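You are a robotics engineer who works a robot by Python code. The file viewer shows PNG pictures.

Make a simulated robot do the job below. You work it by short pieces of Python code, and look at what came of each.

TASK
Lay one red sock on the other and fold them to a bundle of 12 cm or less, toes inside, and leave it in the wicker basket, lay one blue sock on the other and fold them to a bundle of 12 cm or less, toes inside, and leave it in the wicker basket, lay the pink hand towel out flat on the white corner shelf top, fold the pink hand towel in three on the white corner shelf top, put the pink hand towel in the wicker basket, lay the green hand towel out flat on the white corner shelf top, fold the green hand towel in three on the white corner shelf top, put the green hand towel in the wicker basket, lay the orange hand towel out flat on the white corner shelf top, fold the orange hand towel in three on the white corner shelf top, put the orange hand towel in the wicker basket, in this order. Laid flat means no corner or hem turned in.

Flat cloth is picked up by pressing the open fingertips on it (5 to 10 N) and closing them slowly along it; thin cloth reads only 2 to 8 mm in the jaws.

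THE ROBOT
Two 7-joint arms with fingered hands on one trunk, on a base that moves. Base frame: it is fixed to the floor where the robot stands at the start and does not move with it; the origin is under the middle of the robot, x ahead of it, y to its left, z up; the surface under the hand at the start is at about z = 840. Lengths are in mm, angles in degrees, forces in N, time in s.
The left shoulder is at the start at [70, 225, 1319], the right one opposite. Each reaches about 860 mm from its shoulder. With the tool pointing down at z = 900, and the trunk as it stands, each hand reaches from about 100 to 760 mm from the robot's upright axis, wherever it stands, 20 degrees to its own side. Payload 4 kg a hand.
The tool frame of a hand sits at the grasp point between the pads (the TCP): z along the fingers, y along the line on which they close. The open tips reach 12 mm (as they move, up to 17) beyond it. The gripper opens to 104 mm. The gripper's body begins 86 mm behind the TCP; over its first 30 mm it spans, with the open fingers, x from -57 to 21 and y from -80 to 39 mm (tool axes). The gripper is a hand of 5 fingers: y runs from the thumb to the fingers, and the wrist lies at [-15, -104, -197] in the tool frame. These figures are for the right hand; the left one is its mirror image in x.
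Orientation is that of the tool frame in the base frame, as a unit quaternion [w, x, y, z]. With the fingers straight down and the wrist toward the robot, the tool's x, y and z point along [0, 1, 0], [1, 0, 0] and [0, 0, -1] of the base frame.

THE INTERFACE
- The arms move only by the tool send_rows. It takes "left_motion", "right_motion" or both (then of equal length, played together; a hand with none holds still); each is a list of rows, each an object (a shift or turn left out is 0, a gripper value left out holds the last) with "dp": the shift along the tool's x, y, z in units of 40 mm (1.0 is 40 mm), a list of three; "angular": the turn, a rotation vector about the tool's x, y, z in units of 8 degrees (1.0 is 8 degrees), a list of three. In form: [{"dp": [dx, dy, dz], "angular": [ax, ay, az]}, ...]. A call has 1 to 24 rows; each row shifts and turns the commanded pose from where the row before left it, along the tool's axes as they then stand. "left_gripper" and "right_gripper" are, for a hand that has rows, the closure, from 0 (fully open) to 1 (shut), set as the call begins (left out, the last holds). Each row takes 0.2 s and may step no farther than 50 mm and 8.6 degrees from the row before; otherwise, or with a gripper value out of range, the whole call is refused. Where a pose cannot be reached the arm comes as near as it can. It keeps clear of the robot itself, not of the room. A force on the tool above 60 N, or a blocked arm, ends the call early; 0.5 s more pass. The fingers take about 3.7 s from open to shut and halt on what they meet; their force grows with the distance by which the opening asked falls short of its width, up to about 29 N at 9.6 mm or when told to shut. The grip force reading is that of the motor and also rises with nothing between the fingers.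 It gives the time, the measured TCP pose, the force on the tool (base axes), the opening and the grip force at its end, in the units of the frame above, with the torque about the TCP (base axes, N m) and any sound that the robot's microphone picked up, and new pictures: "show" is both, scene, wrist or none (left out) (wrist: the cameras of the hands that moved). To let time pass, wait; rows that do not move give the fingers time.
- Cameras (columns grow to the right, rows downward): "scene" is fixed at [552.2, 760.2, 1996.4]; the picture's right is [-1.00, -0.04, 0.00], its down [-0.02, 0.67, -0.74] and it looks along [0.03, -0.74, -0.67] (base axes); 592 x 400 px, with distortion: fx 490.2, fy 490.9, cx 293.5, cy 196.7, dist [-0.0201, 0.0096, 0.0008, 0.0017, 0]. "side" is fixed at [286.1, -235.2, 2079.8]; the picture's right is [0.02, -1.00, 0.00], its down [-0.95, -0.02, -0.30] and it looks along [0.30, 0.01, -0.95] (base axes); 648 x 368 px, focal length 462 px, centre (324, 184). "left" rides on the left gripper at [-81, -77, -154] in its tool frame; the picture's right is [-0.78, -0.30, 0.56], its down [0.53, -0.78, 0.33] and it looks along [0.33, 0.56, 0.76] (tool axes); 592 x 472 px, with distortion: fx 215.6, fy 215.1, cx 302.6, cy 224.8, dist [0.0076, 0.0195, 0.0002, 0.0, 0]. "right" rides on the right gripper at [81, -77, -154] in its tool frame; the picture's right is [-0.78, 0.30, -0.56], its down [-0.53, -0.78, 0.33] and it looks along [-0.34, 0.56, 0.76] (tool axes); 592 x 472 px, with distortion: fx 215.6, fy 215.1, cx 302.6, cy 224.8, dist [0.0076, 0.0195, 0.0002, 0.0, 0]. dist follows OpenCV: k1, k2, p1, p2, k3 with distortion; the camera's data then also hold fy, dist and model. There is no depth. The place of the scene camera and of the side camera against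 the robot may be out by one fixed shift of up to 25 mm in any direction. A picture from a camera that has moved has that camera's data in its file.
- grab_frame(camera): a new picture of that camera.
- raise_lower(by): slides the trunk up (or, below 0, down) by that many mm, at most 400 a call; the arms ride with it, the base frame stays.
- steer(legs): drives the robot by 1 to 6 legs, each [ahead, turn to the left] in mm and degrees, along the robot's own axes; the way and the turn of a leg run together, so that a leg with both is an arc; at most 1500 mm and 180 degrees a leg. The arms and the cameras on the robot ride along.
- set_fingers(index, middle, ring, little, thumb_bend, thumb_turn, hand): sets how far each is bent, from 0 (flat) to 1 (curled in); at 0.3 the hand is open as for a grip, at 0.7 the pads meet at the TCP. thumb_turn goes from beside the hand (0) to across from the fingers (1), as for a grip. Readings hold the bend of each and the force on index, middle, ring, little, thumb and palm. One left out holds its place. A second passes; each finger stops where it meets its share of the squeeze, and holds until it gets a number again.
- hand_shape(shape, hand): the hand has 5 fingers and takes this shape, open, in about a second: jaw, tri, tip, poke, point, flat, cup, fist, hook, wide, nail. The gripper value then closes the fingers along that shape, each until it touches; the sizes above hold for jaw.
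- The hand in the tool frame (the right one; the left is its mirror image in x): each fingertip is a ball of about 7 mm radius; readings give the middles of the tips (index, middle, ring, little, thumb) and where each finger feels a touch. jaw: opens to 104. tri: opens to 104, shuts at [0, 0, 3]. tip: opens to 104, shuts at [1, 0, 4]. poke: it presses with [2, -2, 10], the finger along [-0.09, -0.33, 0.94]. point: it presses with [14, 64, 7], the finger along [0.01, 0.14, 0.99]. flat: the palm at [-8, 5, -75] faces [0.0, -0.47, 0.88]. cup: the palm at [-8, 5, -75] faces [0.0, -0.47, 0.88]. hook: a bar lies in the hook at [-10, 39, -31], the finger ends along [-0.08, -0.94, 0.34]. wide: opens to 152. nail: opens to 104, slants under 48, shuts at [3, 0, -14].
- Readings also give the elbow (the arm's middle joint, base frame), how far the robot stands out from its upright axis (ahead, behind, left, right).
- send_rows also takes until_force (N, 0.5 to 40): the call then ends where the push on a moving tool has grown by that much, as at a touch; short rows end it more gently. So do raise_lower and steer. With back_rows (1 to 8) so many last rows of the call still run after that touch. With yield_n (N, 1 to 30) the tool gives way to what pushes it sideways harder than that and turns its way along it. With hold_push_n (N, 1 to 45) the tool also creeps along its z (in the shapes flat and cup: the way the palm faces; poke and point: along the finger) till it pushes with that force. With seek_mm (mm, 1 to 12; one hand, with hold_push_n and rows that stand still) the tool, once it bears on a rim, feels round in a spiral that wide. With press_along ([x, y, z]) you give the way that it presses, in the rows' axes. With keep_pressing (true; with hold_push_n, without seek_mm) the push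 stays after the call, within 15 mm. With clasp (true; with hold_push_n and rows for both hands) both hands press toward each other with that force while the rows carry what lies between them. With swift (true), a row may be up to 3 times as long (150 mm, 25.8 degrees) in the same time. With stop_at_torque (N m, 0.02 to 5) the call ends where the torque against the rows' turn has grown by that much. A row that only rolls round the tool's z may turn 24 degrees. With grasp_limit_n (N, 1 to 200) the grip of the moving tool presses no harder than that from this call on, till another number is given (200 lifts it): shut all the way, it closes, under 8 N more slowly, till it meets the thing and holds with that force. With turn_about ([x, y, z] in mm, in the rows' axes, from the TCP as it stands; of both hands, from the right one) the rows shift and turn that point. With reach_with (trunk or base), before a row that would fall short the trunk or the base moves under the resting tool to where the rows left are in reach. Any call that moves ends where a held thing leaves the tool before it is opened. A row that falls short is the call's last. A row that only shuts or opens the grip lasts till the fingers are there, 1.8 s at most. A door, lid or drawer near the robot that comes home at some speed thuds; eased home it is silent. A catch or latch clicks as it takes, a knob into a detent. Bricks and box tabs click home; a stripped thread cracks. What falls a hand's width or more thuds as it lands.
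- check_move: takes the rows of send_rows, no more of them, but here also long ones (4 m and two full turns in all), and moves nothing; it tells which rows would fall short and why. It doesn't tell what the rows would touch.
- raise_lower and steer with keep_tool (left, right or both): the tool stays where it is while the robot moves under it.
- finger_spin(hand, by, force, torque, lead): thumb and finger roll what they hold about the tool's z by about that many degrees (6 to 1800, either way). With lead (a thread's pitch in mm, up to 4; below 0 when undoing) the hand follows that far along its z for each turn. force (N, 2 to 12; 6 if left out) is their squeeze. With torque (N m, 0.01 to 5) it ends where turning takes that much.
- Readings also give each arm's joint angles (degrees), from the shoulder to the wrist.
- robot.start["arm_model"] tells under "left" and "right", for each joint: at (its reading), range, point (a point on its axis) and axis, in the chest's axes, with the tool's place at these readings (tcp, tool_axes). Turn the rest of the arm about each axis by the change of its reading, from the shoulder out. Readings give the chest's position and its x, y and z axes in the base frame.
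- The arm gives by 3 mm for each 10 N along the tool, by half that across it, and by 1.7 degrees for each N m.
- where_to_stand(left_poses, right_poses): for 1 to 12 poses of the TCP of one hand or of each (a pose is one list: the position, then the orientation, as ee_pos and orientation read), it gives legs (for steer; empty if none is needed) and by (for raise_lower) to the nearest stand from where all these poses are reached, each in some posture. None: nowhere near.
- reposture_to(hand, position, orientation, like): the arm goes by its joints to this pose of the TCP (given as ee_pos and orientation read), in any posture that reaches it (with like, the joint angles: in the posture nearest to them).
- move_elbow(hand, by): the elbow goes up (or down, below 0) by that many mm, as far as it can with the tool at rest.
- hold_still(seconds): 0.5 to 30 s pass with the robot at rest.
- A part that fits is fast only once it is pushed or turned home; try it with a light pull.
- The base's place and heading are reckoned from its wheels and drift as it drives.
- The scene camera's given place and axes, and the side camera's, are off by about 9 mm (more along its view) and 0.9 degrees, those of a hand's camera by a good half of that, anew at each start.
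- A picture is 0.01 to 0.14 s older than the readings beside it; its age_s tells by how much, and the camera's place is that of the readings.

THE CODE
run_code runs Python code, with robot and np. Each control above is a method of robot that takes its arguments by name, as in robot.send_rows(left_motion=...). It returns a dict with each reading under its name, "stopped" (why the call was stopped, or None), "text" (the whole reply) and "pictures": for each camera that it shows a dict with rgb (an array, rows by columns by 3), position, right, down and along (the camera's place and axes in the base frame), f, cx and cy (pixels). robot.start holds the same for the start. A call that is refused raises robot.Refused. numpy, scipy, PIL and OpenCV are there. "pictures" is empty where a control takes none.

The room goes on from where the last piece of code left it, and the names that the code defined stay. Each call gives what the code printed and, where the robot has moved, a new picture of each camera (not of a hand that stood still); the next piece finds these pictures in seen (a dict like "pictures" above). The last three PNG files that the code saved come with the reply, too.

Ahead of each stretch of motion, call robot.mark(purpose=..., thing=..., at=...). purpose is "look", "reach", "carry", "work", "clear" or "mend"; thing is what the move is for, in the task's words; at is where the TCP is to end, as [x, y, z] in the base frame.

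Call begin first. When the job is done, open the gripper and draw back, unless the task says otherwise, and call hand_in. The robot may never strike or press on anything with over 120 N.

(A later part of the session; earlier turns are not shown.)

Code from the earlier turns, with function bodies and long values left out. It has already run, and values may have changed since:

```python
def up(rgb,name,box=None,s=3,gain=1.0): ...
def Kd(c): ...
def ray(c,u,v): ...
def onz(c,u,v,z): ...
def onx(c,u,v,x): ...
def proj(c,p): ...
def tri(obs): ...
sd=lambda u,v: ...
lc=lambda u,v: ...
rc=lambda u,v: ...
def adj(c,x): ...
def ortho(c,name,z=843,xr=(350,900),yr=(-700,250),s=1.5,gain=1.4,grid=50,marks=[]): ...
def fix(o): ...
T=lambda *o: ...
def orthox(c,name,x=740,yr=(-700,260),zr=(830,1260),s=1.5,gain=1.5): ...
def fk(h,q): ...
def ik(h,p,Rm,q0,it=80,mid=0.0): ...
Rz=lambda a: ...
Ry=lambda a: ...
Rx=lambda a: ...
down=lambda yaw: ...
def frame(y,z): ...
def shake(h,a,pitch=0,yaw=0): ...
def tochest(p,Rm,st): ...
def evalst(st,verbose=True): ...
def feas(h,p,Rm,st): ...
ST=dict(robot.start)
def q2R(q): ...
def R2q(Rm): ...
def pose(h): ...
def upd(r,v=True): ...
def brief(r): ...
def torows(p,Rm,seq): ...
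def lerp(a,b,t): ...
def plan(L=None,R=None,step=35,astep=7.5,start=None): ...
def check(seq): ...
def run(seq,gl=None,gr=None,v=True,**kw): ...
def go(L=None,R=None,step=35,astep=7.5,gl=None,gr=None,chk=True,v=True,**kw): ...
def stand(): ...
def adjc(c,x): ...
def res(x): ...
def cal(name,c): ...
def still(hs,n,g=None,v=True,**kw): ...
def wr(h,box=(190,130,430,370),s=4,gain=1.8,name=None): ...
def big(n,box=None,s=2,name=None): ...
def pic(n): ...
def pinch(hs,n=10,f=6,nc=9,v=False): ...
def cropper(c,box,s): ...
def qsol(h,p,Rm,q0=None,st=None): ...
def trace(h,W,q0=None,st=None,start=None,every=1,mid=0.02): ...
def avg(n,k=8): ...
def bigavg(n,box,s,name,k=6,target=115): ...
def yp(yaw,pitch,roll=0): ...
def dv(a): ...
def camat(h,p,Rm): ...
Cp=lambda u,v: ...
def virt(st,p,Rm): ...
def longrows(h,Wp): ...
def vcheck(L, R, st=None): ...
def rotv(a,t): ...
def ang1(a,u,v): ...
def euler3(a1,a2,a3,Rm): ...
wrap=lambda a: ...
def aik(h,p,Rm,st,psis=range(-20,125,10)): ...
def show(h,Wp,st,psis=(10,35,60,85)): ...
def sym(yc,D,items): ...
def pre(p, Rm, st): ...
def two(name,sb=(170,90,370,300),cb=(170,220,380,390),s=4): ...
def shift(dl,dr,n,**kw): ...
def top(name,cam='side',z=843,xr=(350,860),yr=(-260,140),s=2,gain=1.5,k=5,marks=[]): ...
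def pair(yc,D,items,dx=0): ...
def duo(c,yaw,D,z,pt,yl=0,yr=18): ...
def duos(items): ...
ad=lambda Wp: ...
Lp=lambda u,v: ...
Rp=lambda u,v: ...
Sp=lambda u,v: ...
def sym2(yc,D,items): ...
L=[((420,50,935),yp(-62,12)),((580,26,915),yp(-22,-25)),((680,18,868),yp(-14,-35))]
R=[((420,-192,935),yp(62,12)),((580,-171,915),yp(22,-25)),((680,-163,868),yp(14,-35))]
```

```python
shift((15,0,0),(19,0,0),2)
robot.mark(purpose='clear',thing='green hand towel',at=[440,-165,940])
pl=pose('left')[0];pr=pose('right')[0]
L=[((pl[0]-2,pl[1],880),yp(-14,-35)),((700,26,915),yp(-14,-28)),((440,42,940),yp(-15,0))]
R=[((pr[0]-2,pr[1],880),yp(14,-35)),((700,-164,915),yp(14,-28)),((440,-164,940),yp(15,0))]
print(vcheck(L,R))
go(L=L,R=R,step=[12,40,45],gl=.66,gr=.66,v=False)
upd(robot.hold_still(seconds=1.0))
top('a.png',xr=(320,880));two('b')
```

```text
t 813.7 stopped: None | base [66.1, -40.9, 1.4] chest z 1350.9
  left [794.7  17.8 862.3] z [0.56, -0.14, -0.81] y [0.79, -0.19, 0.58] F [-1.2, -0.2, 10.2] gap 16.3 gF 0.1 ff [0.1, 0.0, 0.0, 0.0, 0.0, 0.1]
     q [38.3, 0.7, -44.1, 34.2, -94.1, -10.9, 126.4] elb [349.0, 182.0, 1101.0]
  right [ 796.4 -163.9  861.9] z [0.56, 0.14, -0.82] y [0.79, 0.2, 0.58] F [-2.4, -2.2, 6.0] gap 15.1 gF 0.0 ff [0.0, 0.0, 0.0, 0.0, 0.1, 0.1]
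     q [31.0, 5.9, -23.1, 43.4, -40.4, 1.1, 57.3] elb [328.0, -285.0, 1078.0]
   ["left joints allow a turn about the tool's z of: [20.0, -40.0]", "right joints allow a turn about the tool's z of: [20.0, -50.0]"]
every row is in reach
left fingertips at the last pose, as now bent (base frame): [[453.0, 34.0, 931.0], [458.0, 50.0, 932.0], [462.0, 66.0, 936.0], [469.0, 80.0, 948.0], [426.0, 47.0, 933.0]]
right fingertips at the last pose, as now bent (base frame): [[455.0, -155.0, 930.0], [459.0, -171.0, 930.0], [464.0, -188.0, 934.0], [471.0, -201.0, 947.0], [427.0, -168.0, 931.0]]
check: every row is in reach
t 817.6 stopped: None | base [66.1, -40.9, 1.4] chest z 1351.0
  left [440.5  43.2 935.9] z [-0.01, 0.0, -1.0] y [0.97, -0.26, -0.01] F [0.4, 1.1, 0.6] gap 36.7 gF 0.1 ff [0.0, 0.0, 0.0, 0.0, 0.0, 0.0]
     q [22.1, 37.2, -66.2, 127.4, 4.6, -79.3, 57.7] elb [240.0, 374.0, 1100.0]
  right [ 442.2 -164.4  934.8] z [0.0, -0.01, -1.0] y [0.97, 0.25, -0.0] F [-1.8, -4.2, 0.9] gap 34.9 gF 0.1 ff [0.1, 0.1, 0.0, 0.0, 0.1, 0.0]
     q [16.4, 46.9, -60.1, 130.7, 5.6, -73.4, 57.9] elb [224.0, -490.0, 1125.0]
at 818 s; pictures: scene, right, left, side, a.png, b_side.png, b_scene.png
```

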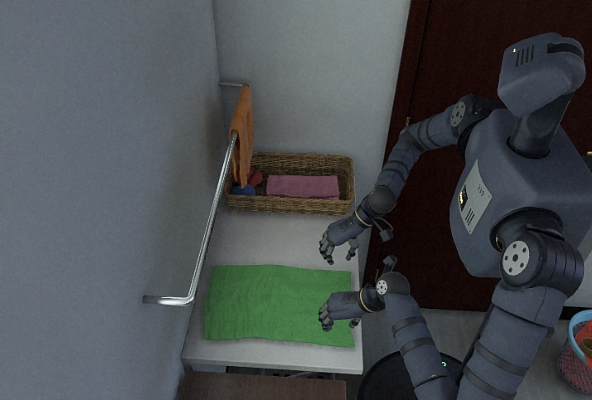

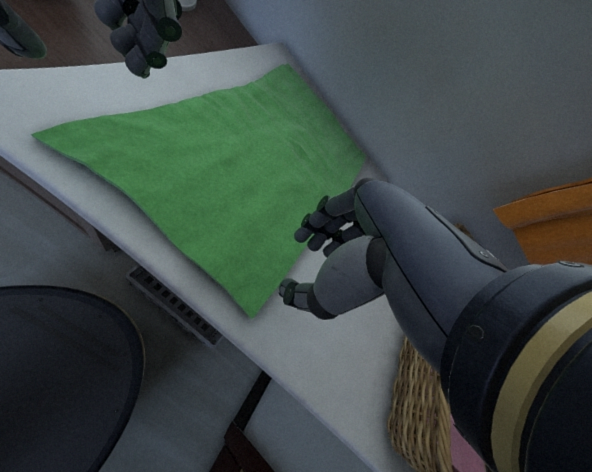

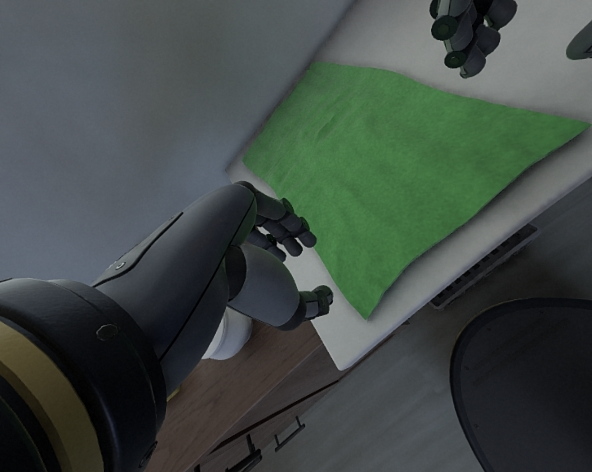

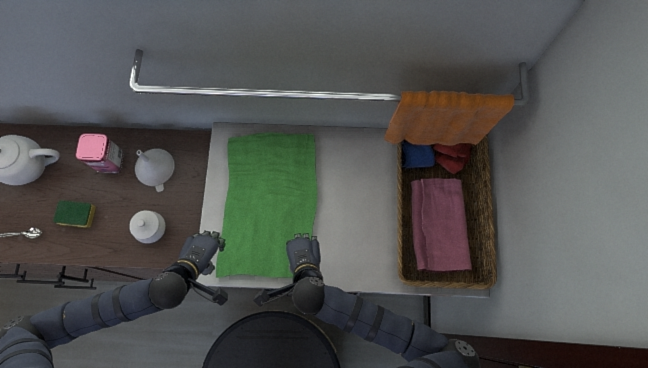

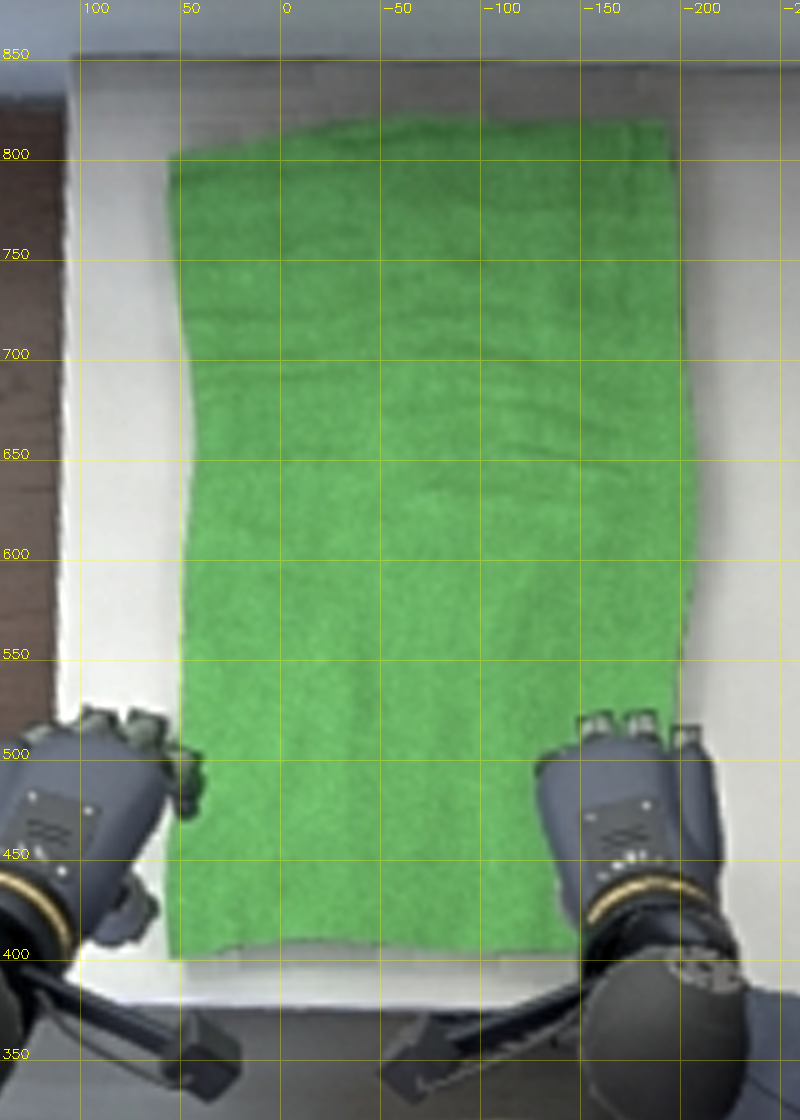

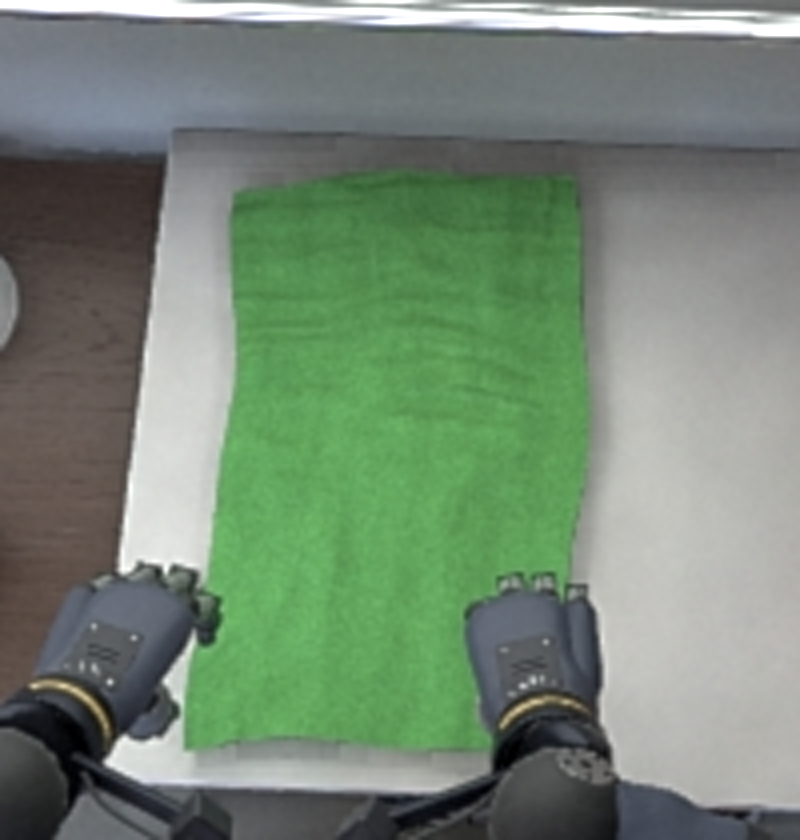

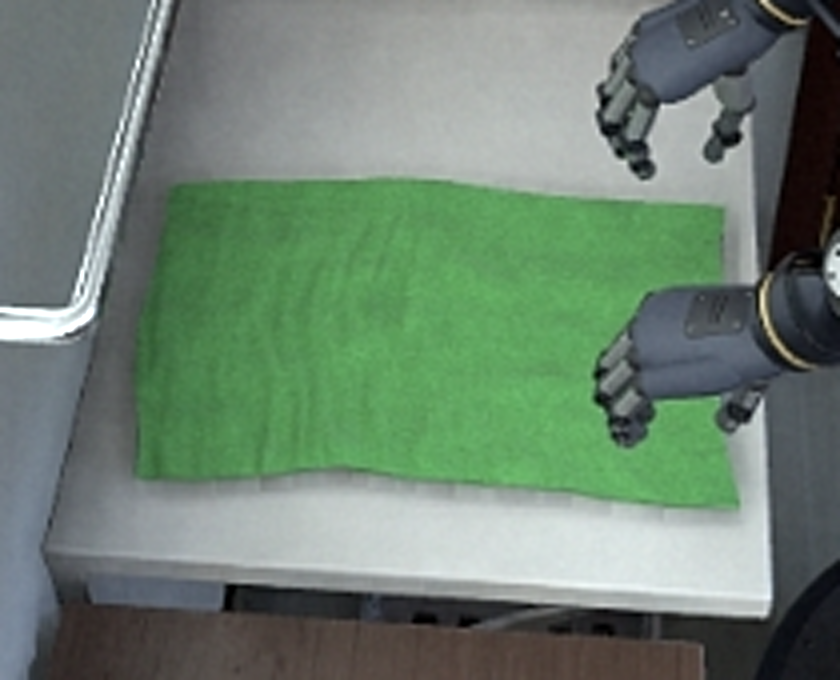

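```python
cl=pic('left');cr=pic('right')
print('NL',tri([(cl,367.5,320),(cr,32,135)]),onz(cl,367.5,320,844))
print('NR',tri([(cl,590,124),(cr,250,318)]),onz(cr,250,318,844))
print('FL',onz(cl,243,161,844),onz(cr,288,65,844)); print('FR',onz(cl,316,62,844),onz(cr,367,160,844))
top('l.png',cam='left',xr=(350,600),yr=(-220,120),z=844,gain=2.2);top('r.png',cam='right',xr=(350,600),yr=(-220,120),z=844,gain=2.2)
```

```text
NL (array([399.5,  57.5, 842. ]), [0.7, 0.7]) [398.4  56.9 844. ]
NR (array([ 402.7, -191.2,  842.2]), [1.1, 1.1]) [ 401.1 -190.5  844. ]
FL [795.4  61.  844. ] [799.2  56.3 844. ]
FR [ 811.6 -186.5  844. ] [ 813.1 -196.2  844. ]
at 818 s; pictures: l.png, r.png
```

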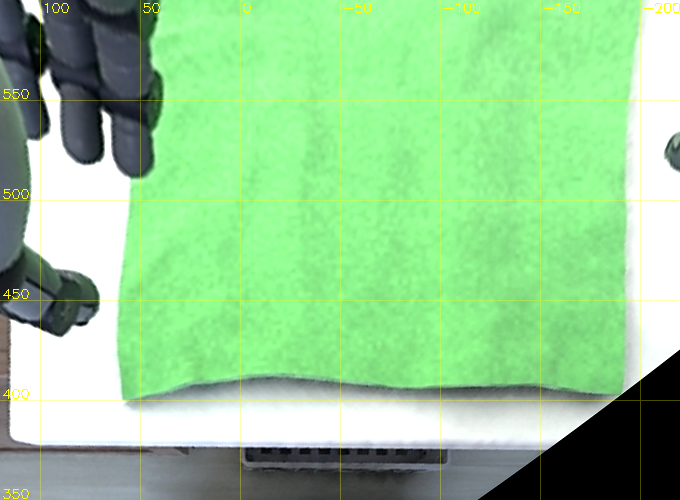

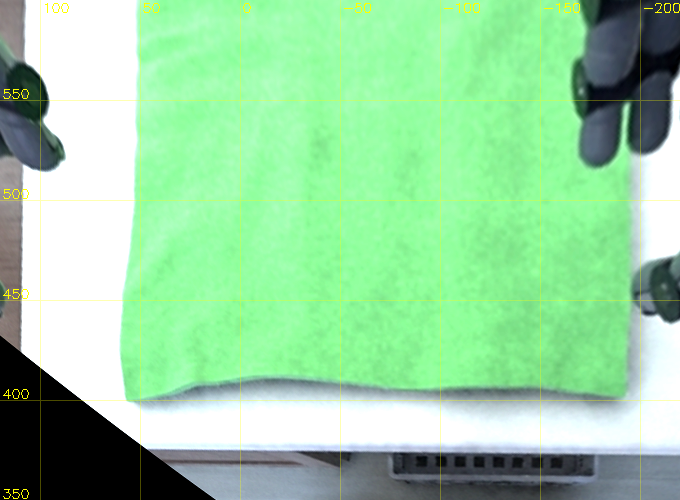

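```python
robot.mark(purpose='reach',thing='green hand towel',at=[416,-170,852])
L,R=pair(-66.5,207,[(420,885,10,0),(416,859,8,0)])
print(vcheck(L,R))
go(L=L,R=R,step=[30,14],gl=.66,gr=.66,v=False)
pinch(['left','right'],n=5,f=7,nc=9,v=True)
robot.mark(purpose='work',thing='green hand towel',at=[385,-170,895])
L,R=pair(-66.5,207,[(410,866,8,0),(385,895,8,4)])
go(L=L,R=R,step=[10,20])
wr('left');wr('right');bigavg('scene',(300,240,420,360),7,'s.png')
```

```text
every row is in reach
left fingertips at the last pose, as now bent (base frame): [[439.0, 28.0, 855.0], [441.0, 45.0, 855.0], [445.0, 61.0, 859.0], [450.0, 76.0, 871.0], [390.0, 41.0, 856.0]]
right fingertips at the last pose, as now bent (base frame): [[440.0, -160.0, 855.0], [442.0, -177.0, 855.0], [444.0, -194.0, 859.0], [449.0, -208.0, 872.0], [390.0, -173.0, 856.0]]
check: every row is in reach
pressed [([416.6, 36.3, 854.0], [-0.7, 2.7, 9.4]), ([416.2, -169.7, 853.4], [-0.4, -2.1, 6.5])]
t 824.4 stopped: None | base [66.1, -40.9, 1.4] chest z 1351.1
  left [415.4  35.1 854.9] z [0.0, -0.0, -1.0] y [0.99, -0.14, 0.0] F [0.9, -2.0, 7.2] gap 0.0 gF 28.9 ff [0.0, 0.0, 0.1, 0.0, 0.0, 0.0]
     q [12.5, 33.2, -69.1, 116.7, -10.5, -72.4, 66.9] elb [199.0, 354.0, 1073.0]
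  right [ 416.6 -168.6  854.1] z [0.01, 0.01, -1.0] y [0.99, 0.14, 0.01] F [-1.5, -2.1, 7.5] gap 0.0 gF 28.9 ff [0.0, 0.0, 0.1, 0.0, 0.1, 0.1]
     q [7.0, 43.8, -62.7, 120.6, -9.0, -65.8, 67.9] elb [186.0, -477.0, 1104.0]
   ["left joints allow a turn about the tool's z of: [80.0, -90.0]", "right joints allow a turn about the tool's z of: [100.0, -70.0]"]
shut [([-6.9, 5.7, 4.7], [10.3, 4.9, 3.9], [1.0, -5.1, 3.2]), ([5.7, 6.1, 5.3], [-11.7, 4.0, 3.0], [-0.8, -6.4, 3.3])]
check: every row is in reach
t 826.2 stopped: None | base [66.1, -40.9, 1.4] chest z 1351.0
  left [385.1  38.8 893.5] z [-0.07, 0.01, -1.0] y [0.99, -0.14, -0.07] F [1.5, -0.7, 0.5] gap 0.0 gF 29.0 ff [0.0, 0.0, 0.0, 0.0, 0.0, 0.1]
     q [11.9, 34.0, -68.0, 126.2, -6.3, -83.2, 64.2] elb [196.0, 358.0, 1075.0]
  right [ 384.1 -171.1  891.6] z [-0.07, -0.01, -1.0] y [0.99, 0.14, -0.08] F [-0.4, -0.6, -1.0] gap 0.0 gF 28.5 ff [0.0, 0.1, 0.0, 0.0, 0.0, 0.0]
     q [6.4, 45.8, -61.8, 130.4, -3.8, -76.0, 65.7] elb [183.0, -486.0, 1111.0]
   ["left joints allow a turn about the tool's z of: [290.0, -70.0]", "right joints allow a turn about the tool's z of: [80.0, -290.0]"]
at 827 s; pictures: scene, right, left, side, left.png, right.png, s.png
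```

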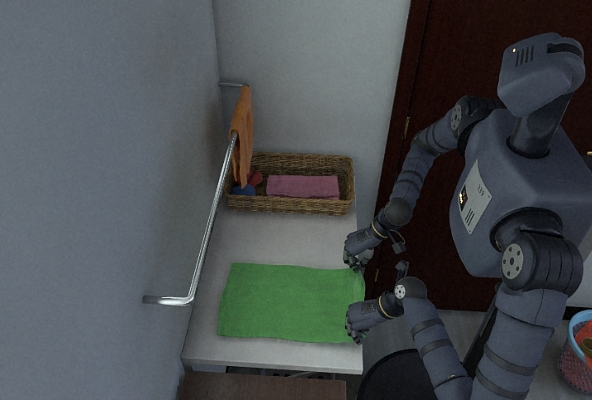

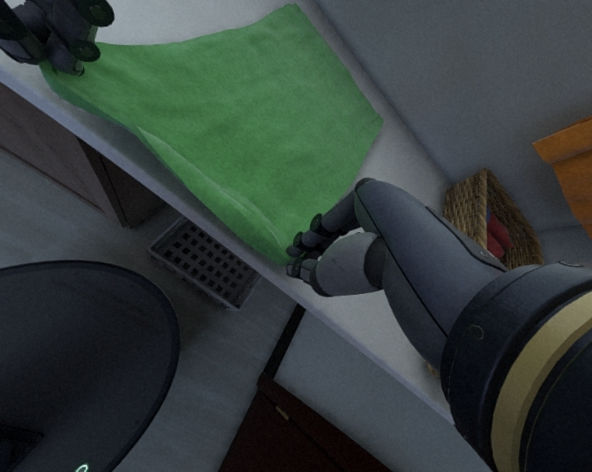

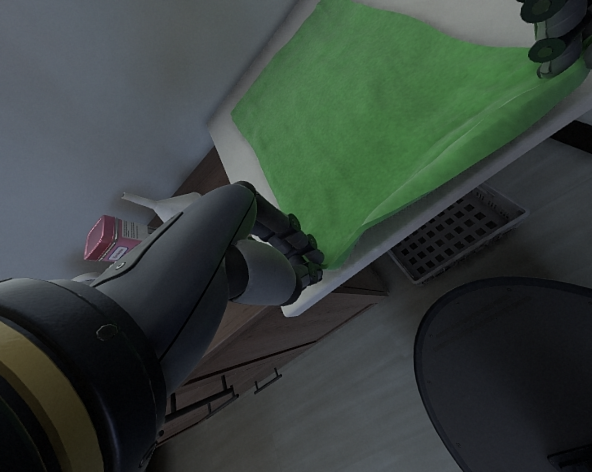

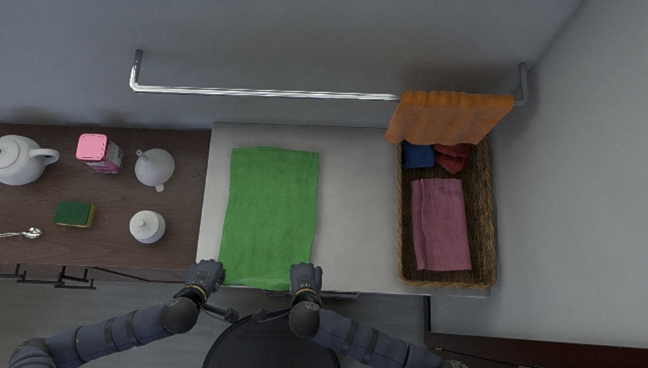

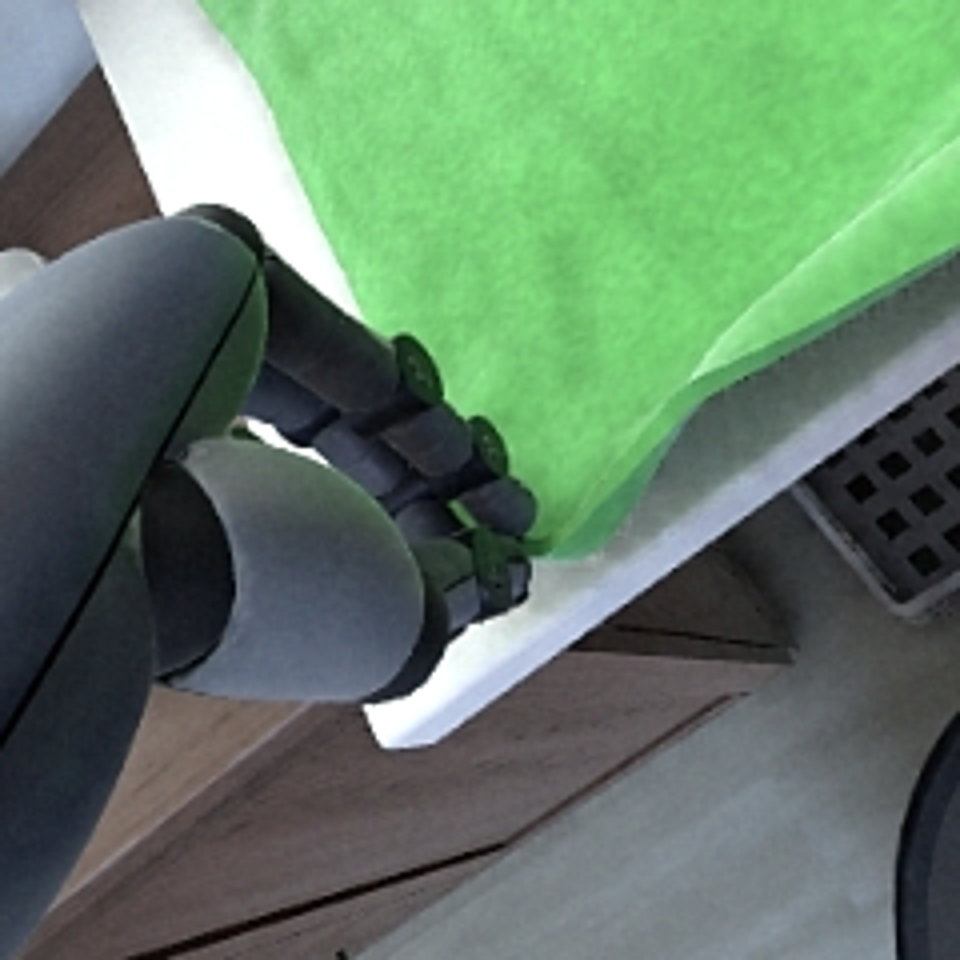

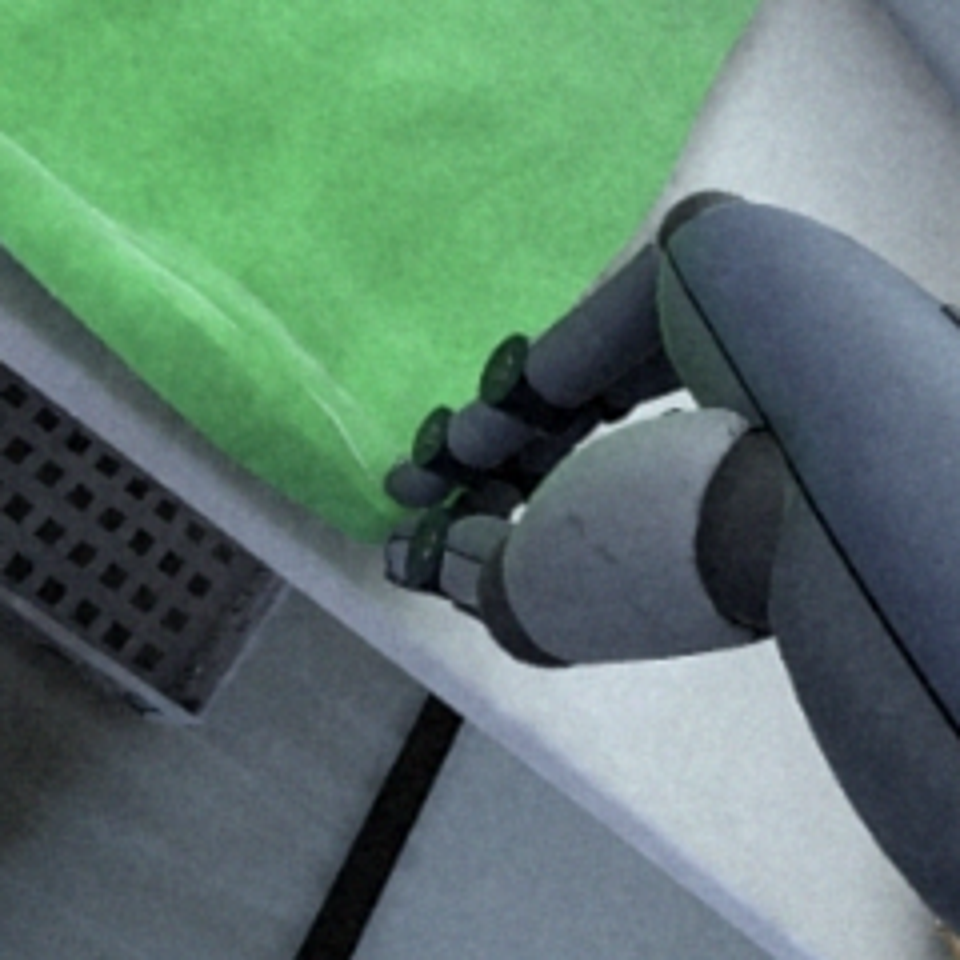

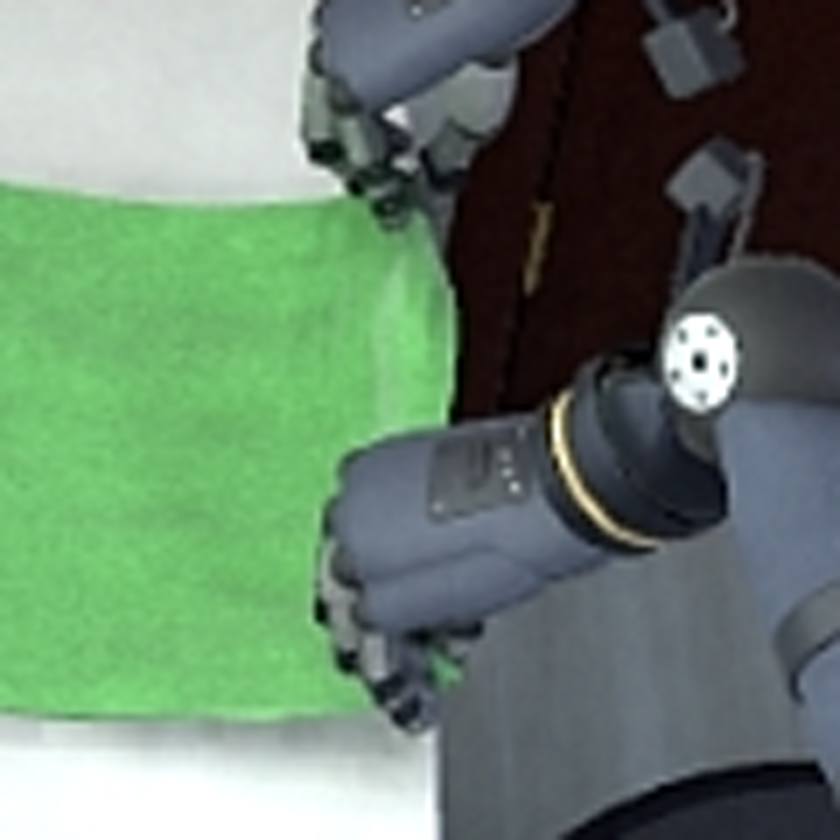

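```python
robot.mark(purpose='work',thing='green hand towel',at=[445,-171,948])
L,R=pair(-67,208,[(350,915,7,12),(324,932,6,18),(345,952,4,22),(400,960,2,28),(445,948,0,33)])
print(vcheck(L,R))
go(L=L,R=R,step=[22,18,18,28,25])
top('a.png',xr=(320,880));two('b')
```

```text
every row is in reach
left fingertips at the last pose, as now bent (base frame): [[449.0, 31.0, 940.0], [448.0, 47.0, 940.0], [446.0, 65.0, 946.0], [453.0, 80.0, 956.0], [440.0, 38.0, 947.0]]
right fingertips at the last pose, as now bent (base frame): [[448.0, -164.0, 940.0], [447.0, -180.0, 942.0], [445.0, -199.0, 947.0], [454.0, -214.0, 956.0], [438.0, -170.0, 949.0]]
check: every row is in reach
t 829.1 stopped: None | base [66.1, -40.9, 1.4] chest z 1350.8
  left [445.8  37.2 946.7] z [-0.55, -0.0, -0.83] y [0.83, -0.0, -0.55] F [1.0, 1.4, -1.4] gap 0.0 gF 29.5 ff [0.0, 0.0, 0.1, 0.0, 0.0, 0.1]
     q [27.1, 19.8, -48.3, 109.2, 32.3, -108.2, 53.6] elb [287.0, 288.0, 1076.0]
  right [ 445.  -170.4  948.1] z [-0.54, 0.0, -0.84] y [0.84, 0.0, -0.54] F [-1.7, -0.7, -2.6] gap 0.0 gF 28.7 ff [0.0, 0.1, 0.1, 0.0, 0.0, 0.0]
     q [26.4, 33.3, -47.1, 115.1, 39.8, -103.0, 55.1] elb [284.0, -429.0, 1103.0]
   ["left joints allow a turn about the tool's z of: [210.0, -130.0]", "right joints allow a turn about the tool's z of: [120.0, -210.0]"]
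at 829 s; pictures: scene, right, left, side, a.png, b_side.png, b_scene.png
```

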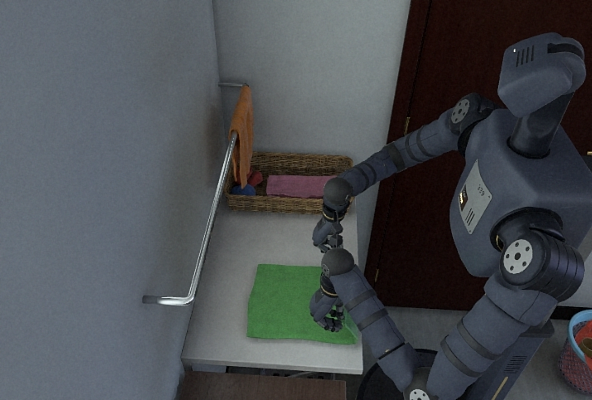

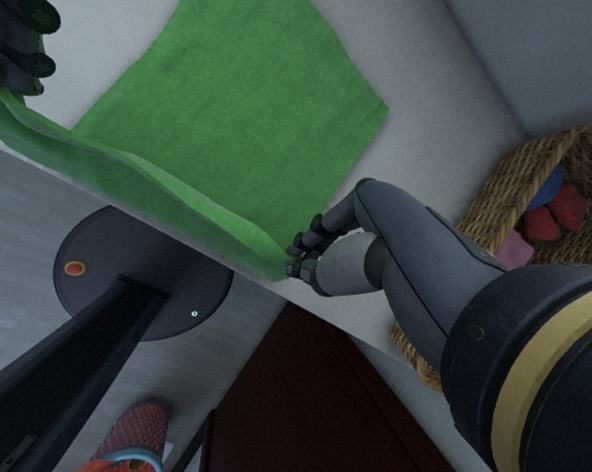

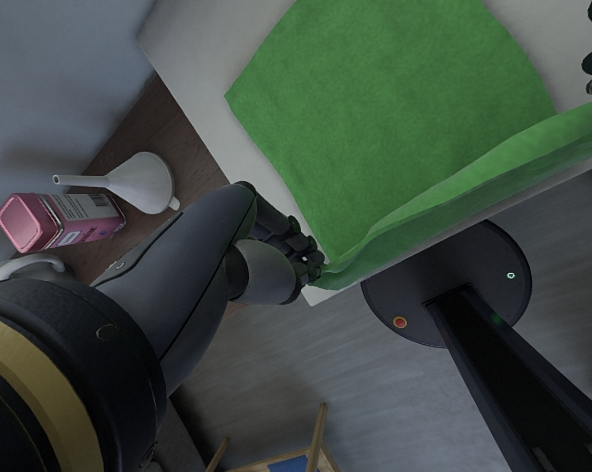

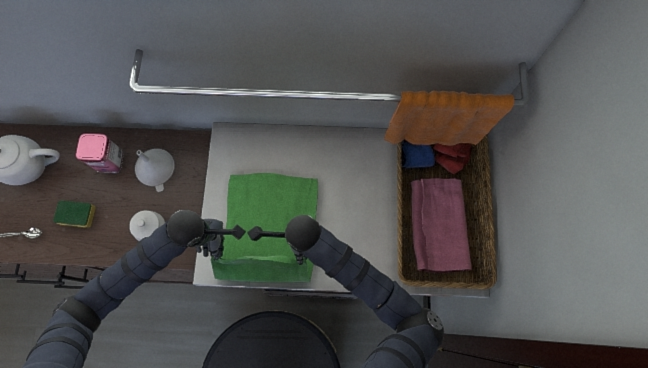

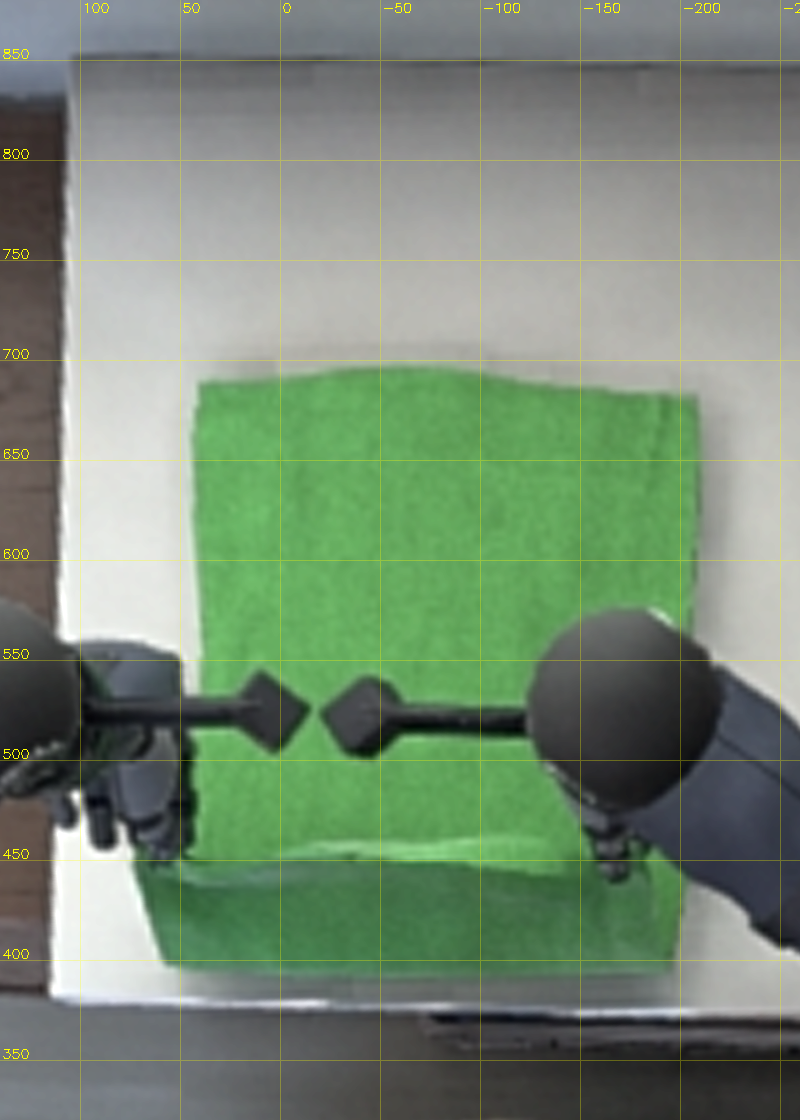

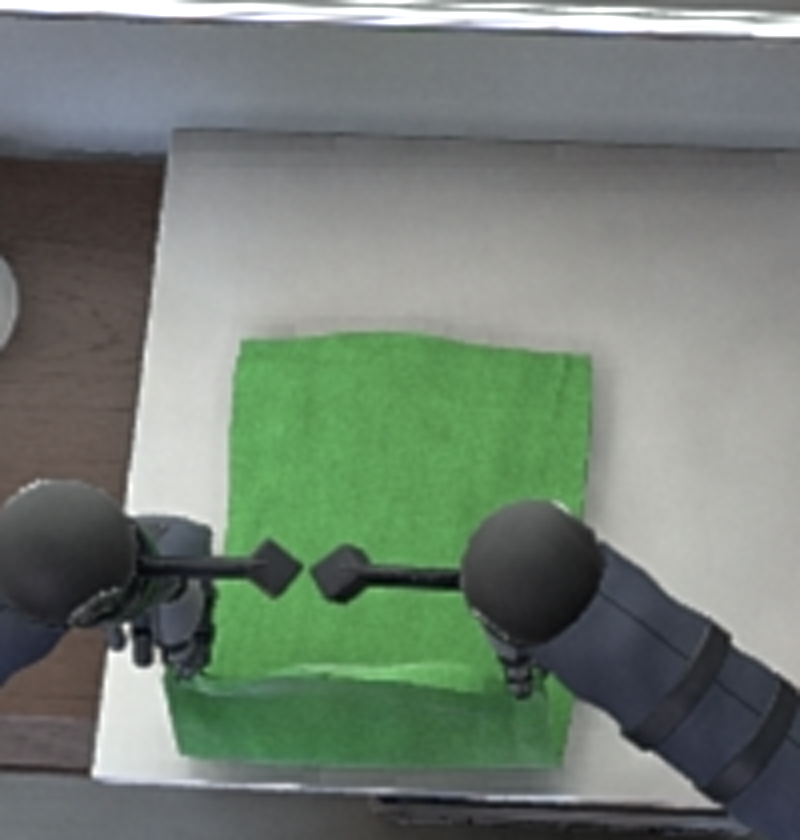

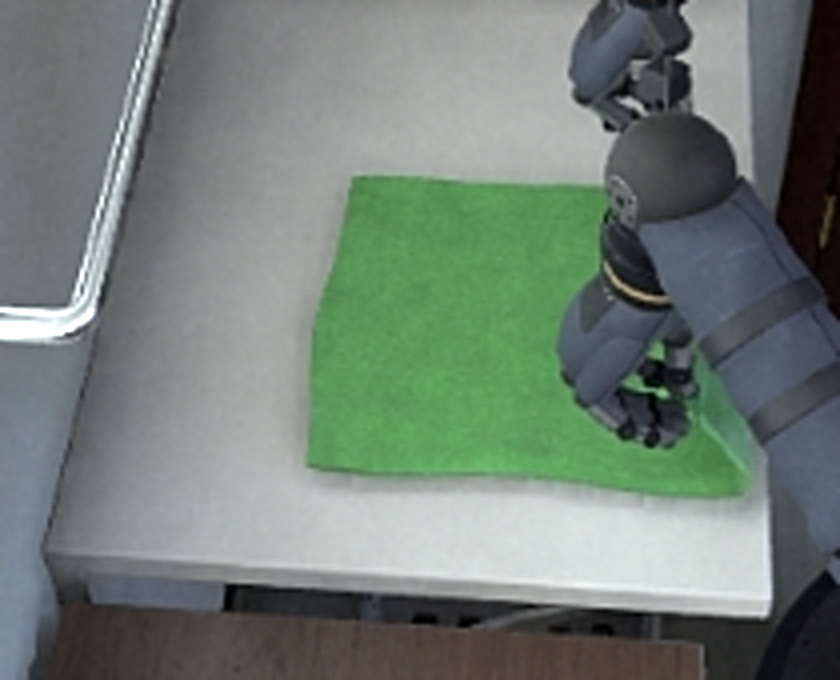

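```python
robot.mark(purpose='work',thing='green hand towel',at=[506,-182,872])
L=[];R=[]
for yc,it in [(-72,(479,918,-4,36)),(-76,(500,888,-6,38)),(-78,(507,872,-6,38))]:
    l,r=pair(yc,208,[it]);L+=l;R+=r
print(vcheck(L,R))
go(L=L,R=R,step=[24,19,9])
top('a.png',xr=(350,720));bigavg('right',(0,60,400,330),2,'r.png');bigavg('left',(250,60,592,330),2,'l.png')
```

```text
every row is in reach
left fingertips at the last pose, as now bent (base frame): [[509.0, 20.0, 865.0], [507.0, 37.0, 865.0], [504.0, 54.0, 872.0], [511.0, 70.0, 881.0], [503.0, 27.0, 872.0]]
right fingertips at the last pose, as now bent (base frame): [[509.0, -176.0, 863.0], [507.0, -191.0, 866.0], [504.0, -210.0, 871.0], [511.0, -226.0, 879.0], [500.0, -181.0, 873.0]]
check: every row is in reach
t 831.0 stopped: None | base [66.1, -40.9, 1.4] chest z 1350.8
  left [507.9  25.7 872.4] z [-0.61, -0.06, -0.79] y [0.78, 0.08, -0.62] F [1.3, 0.4, 1.8] gap 0.0 gF 29.4 ff [0.0, 0.0, 0.1, 0.0, 0.0, 0.0]
     q [30.9, 12.5, -48.0, 82.8, 31.2, -96.5, 49.0] elb [311.0, 248.0, 1079.0]
  right [ 507.8 -182.5  870.7] z [-0.62, 0.06, -0.79] y [0.78, -0.08, -0.62] F [-1.5, 0.1, -1.6] gap 0.0 gF 28.3 ff [0.0, 0.1, 0.0, 0.1, 0.0, 0.0]
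     q [29.5, 27.1, -47.2, 89.2, 39.8, -92.8, 47.2] elb [305.0, -397.0, 1096.0]
   ["left joints allow a turn about the tool's z of: [110.0, -90.0]", "right joints allow a turn about the tool's z of: [110.0, -120.0]"]
at 831 s; pictures: scene, right, left, side, a.png, r.png, l.png
```

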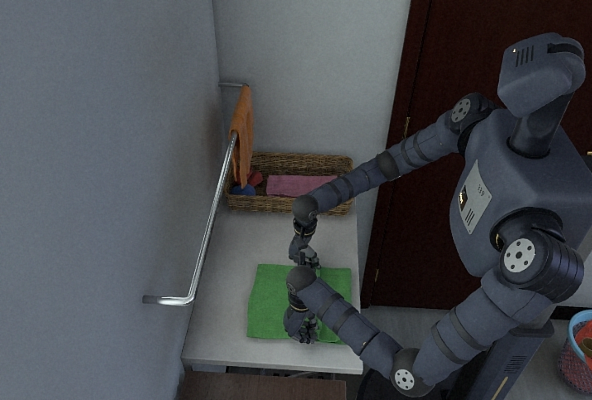

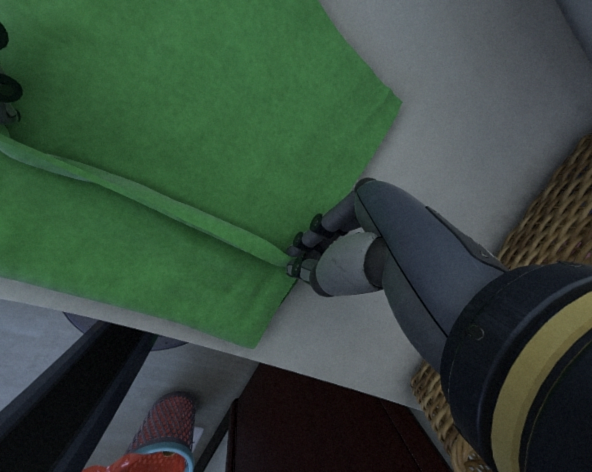

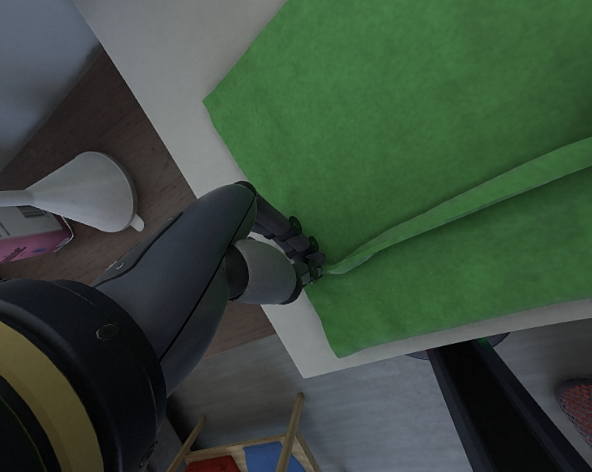

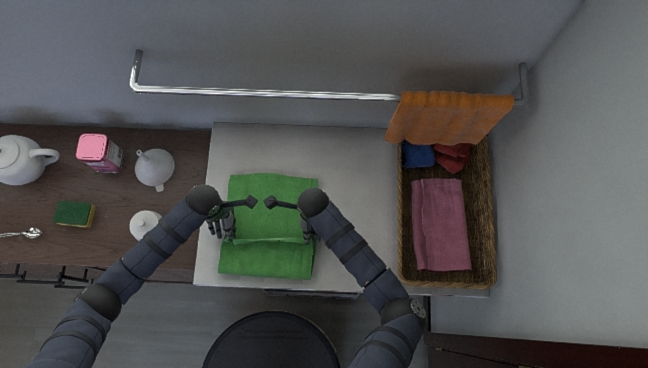

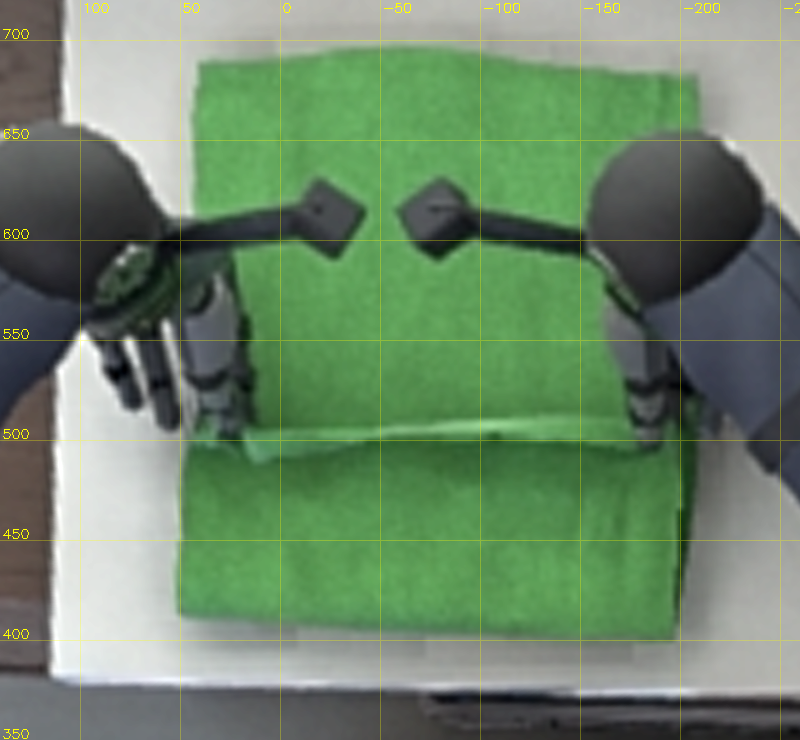

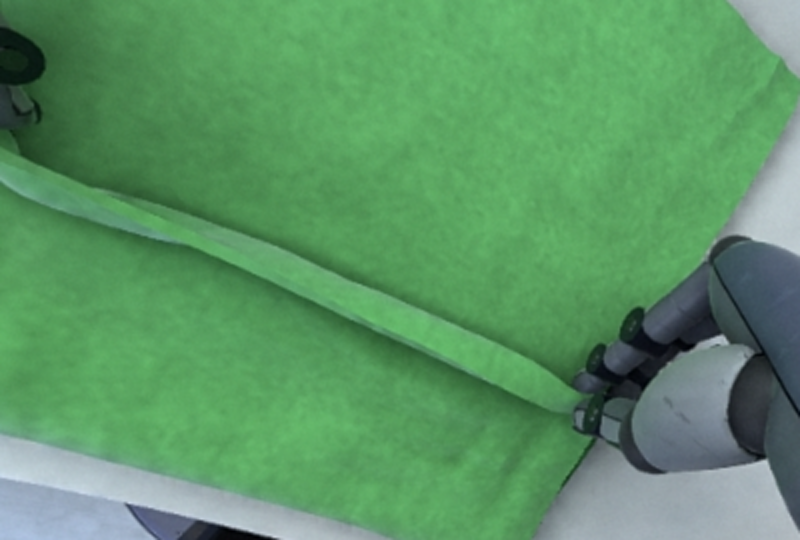

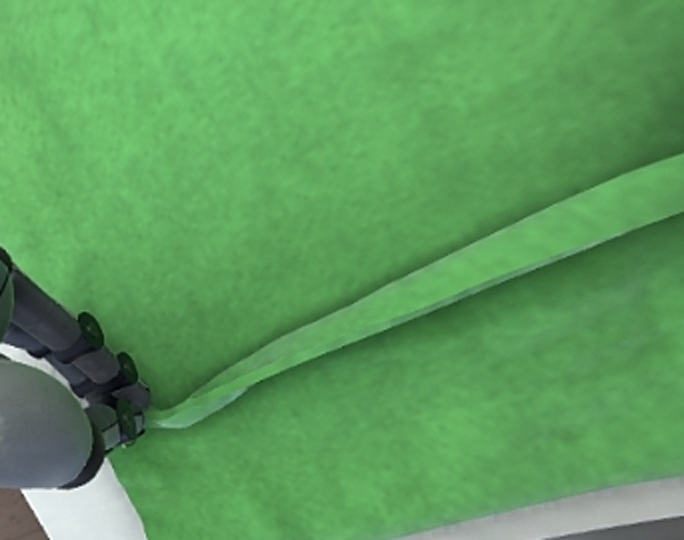

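```python
robot.mark(purpose='clear',thing='green hand towel',at=[580,-182,915])
still(['left','right'],4,.78,v=False)
L,R=pair(-79,208,[(538,878,-5,34),(585,912,0,22)])
go(L=L,R=R,step=[14,24],gl=.70,gr=.70)
top('a.png',xr=(350,720));bigavg('right',(0,100,400,472),2,'r.png');bigavg('scene',(235,250,365,355),7,'s.png')
```

```text
check: every row is in reach
t 834.2 stopped: None | base [66.1, -40.9, 1.4] chest z 1350.9
  left [585.   24.4 912.9] z [-0.37, 0.0, -0.93] y [0.93, -0.0, -0.37] F [-1.4, 0.6, 1.7] gap 28.6 gF 0.1 ff [0.0, 0.1, 0.1, 0.0, 0.0, 0.1]
     q [37.3, 13.5, -50.7, 84.3, 25.5, -88.7, 45.2] elb [339.0, 253.0, 1101.0]
  right [ 585.2 -183.   912.3] z [-0.37, -0.0, -0.93] y [0.93, -0.0, -0.37] F [-2.9, -3.2, -1.7] gap 32.0 gF 0.1 ff [0.0, 0.1, 0.0, 0.0, 0.1, 0.0]
     q [35.1, 28.2, -48.5, 91.5, 33.1, -85.3, 43.6] elb [327.0, -402.0, 1115.0]
   ["left joints allow a turn about the tool's z of: [110.0, -60.0]", "right joints allow a turn about the tool's z of: [120.0, -120.0]"]
at 834 s; pictures: scene, right, left, side, a.png, r.png, s.png
```

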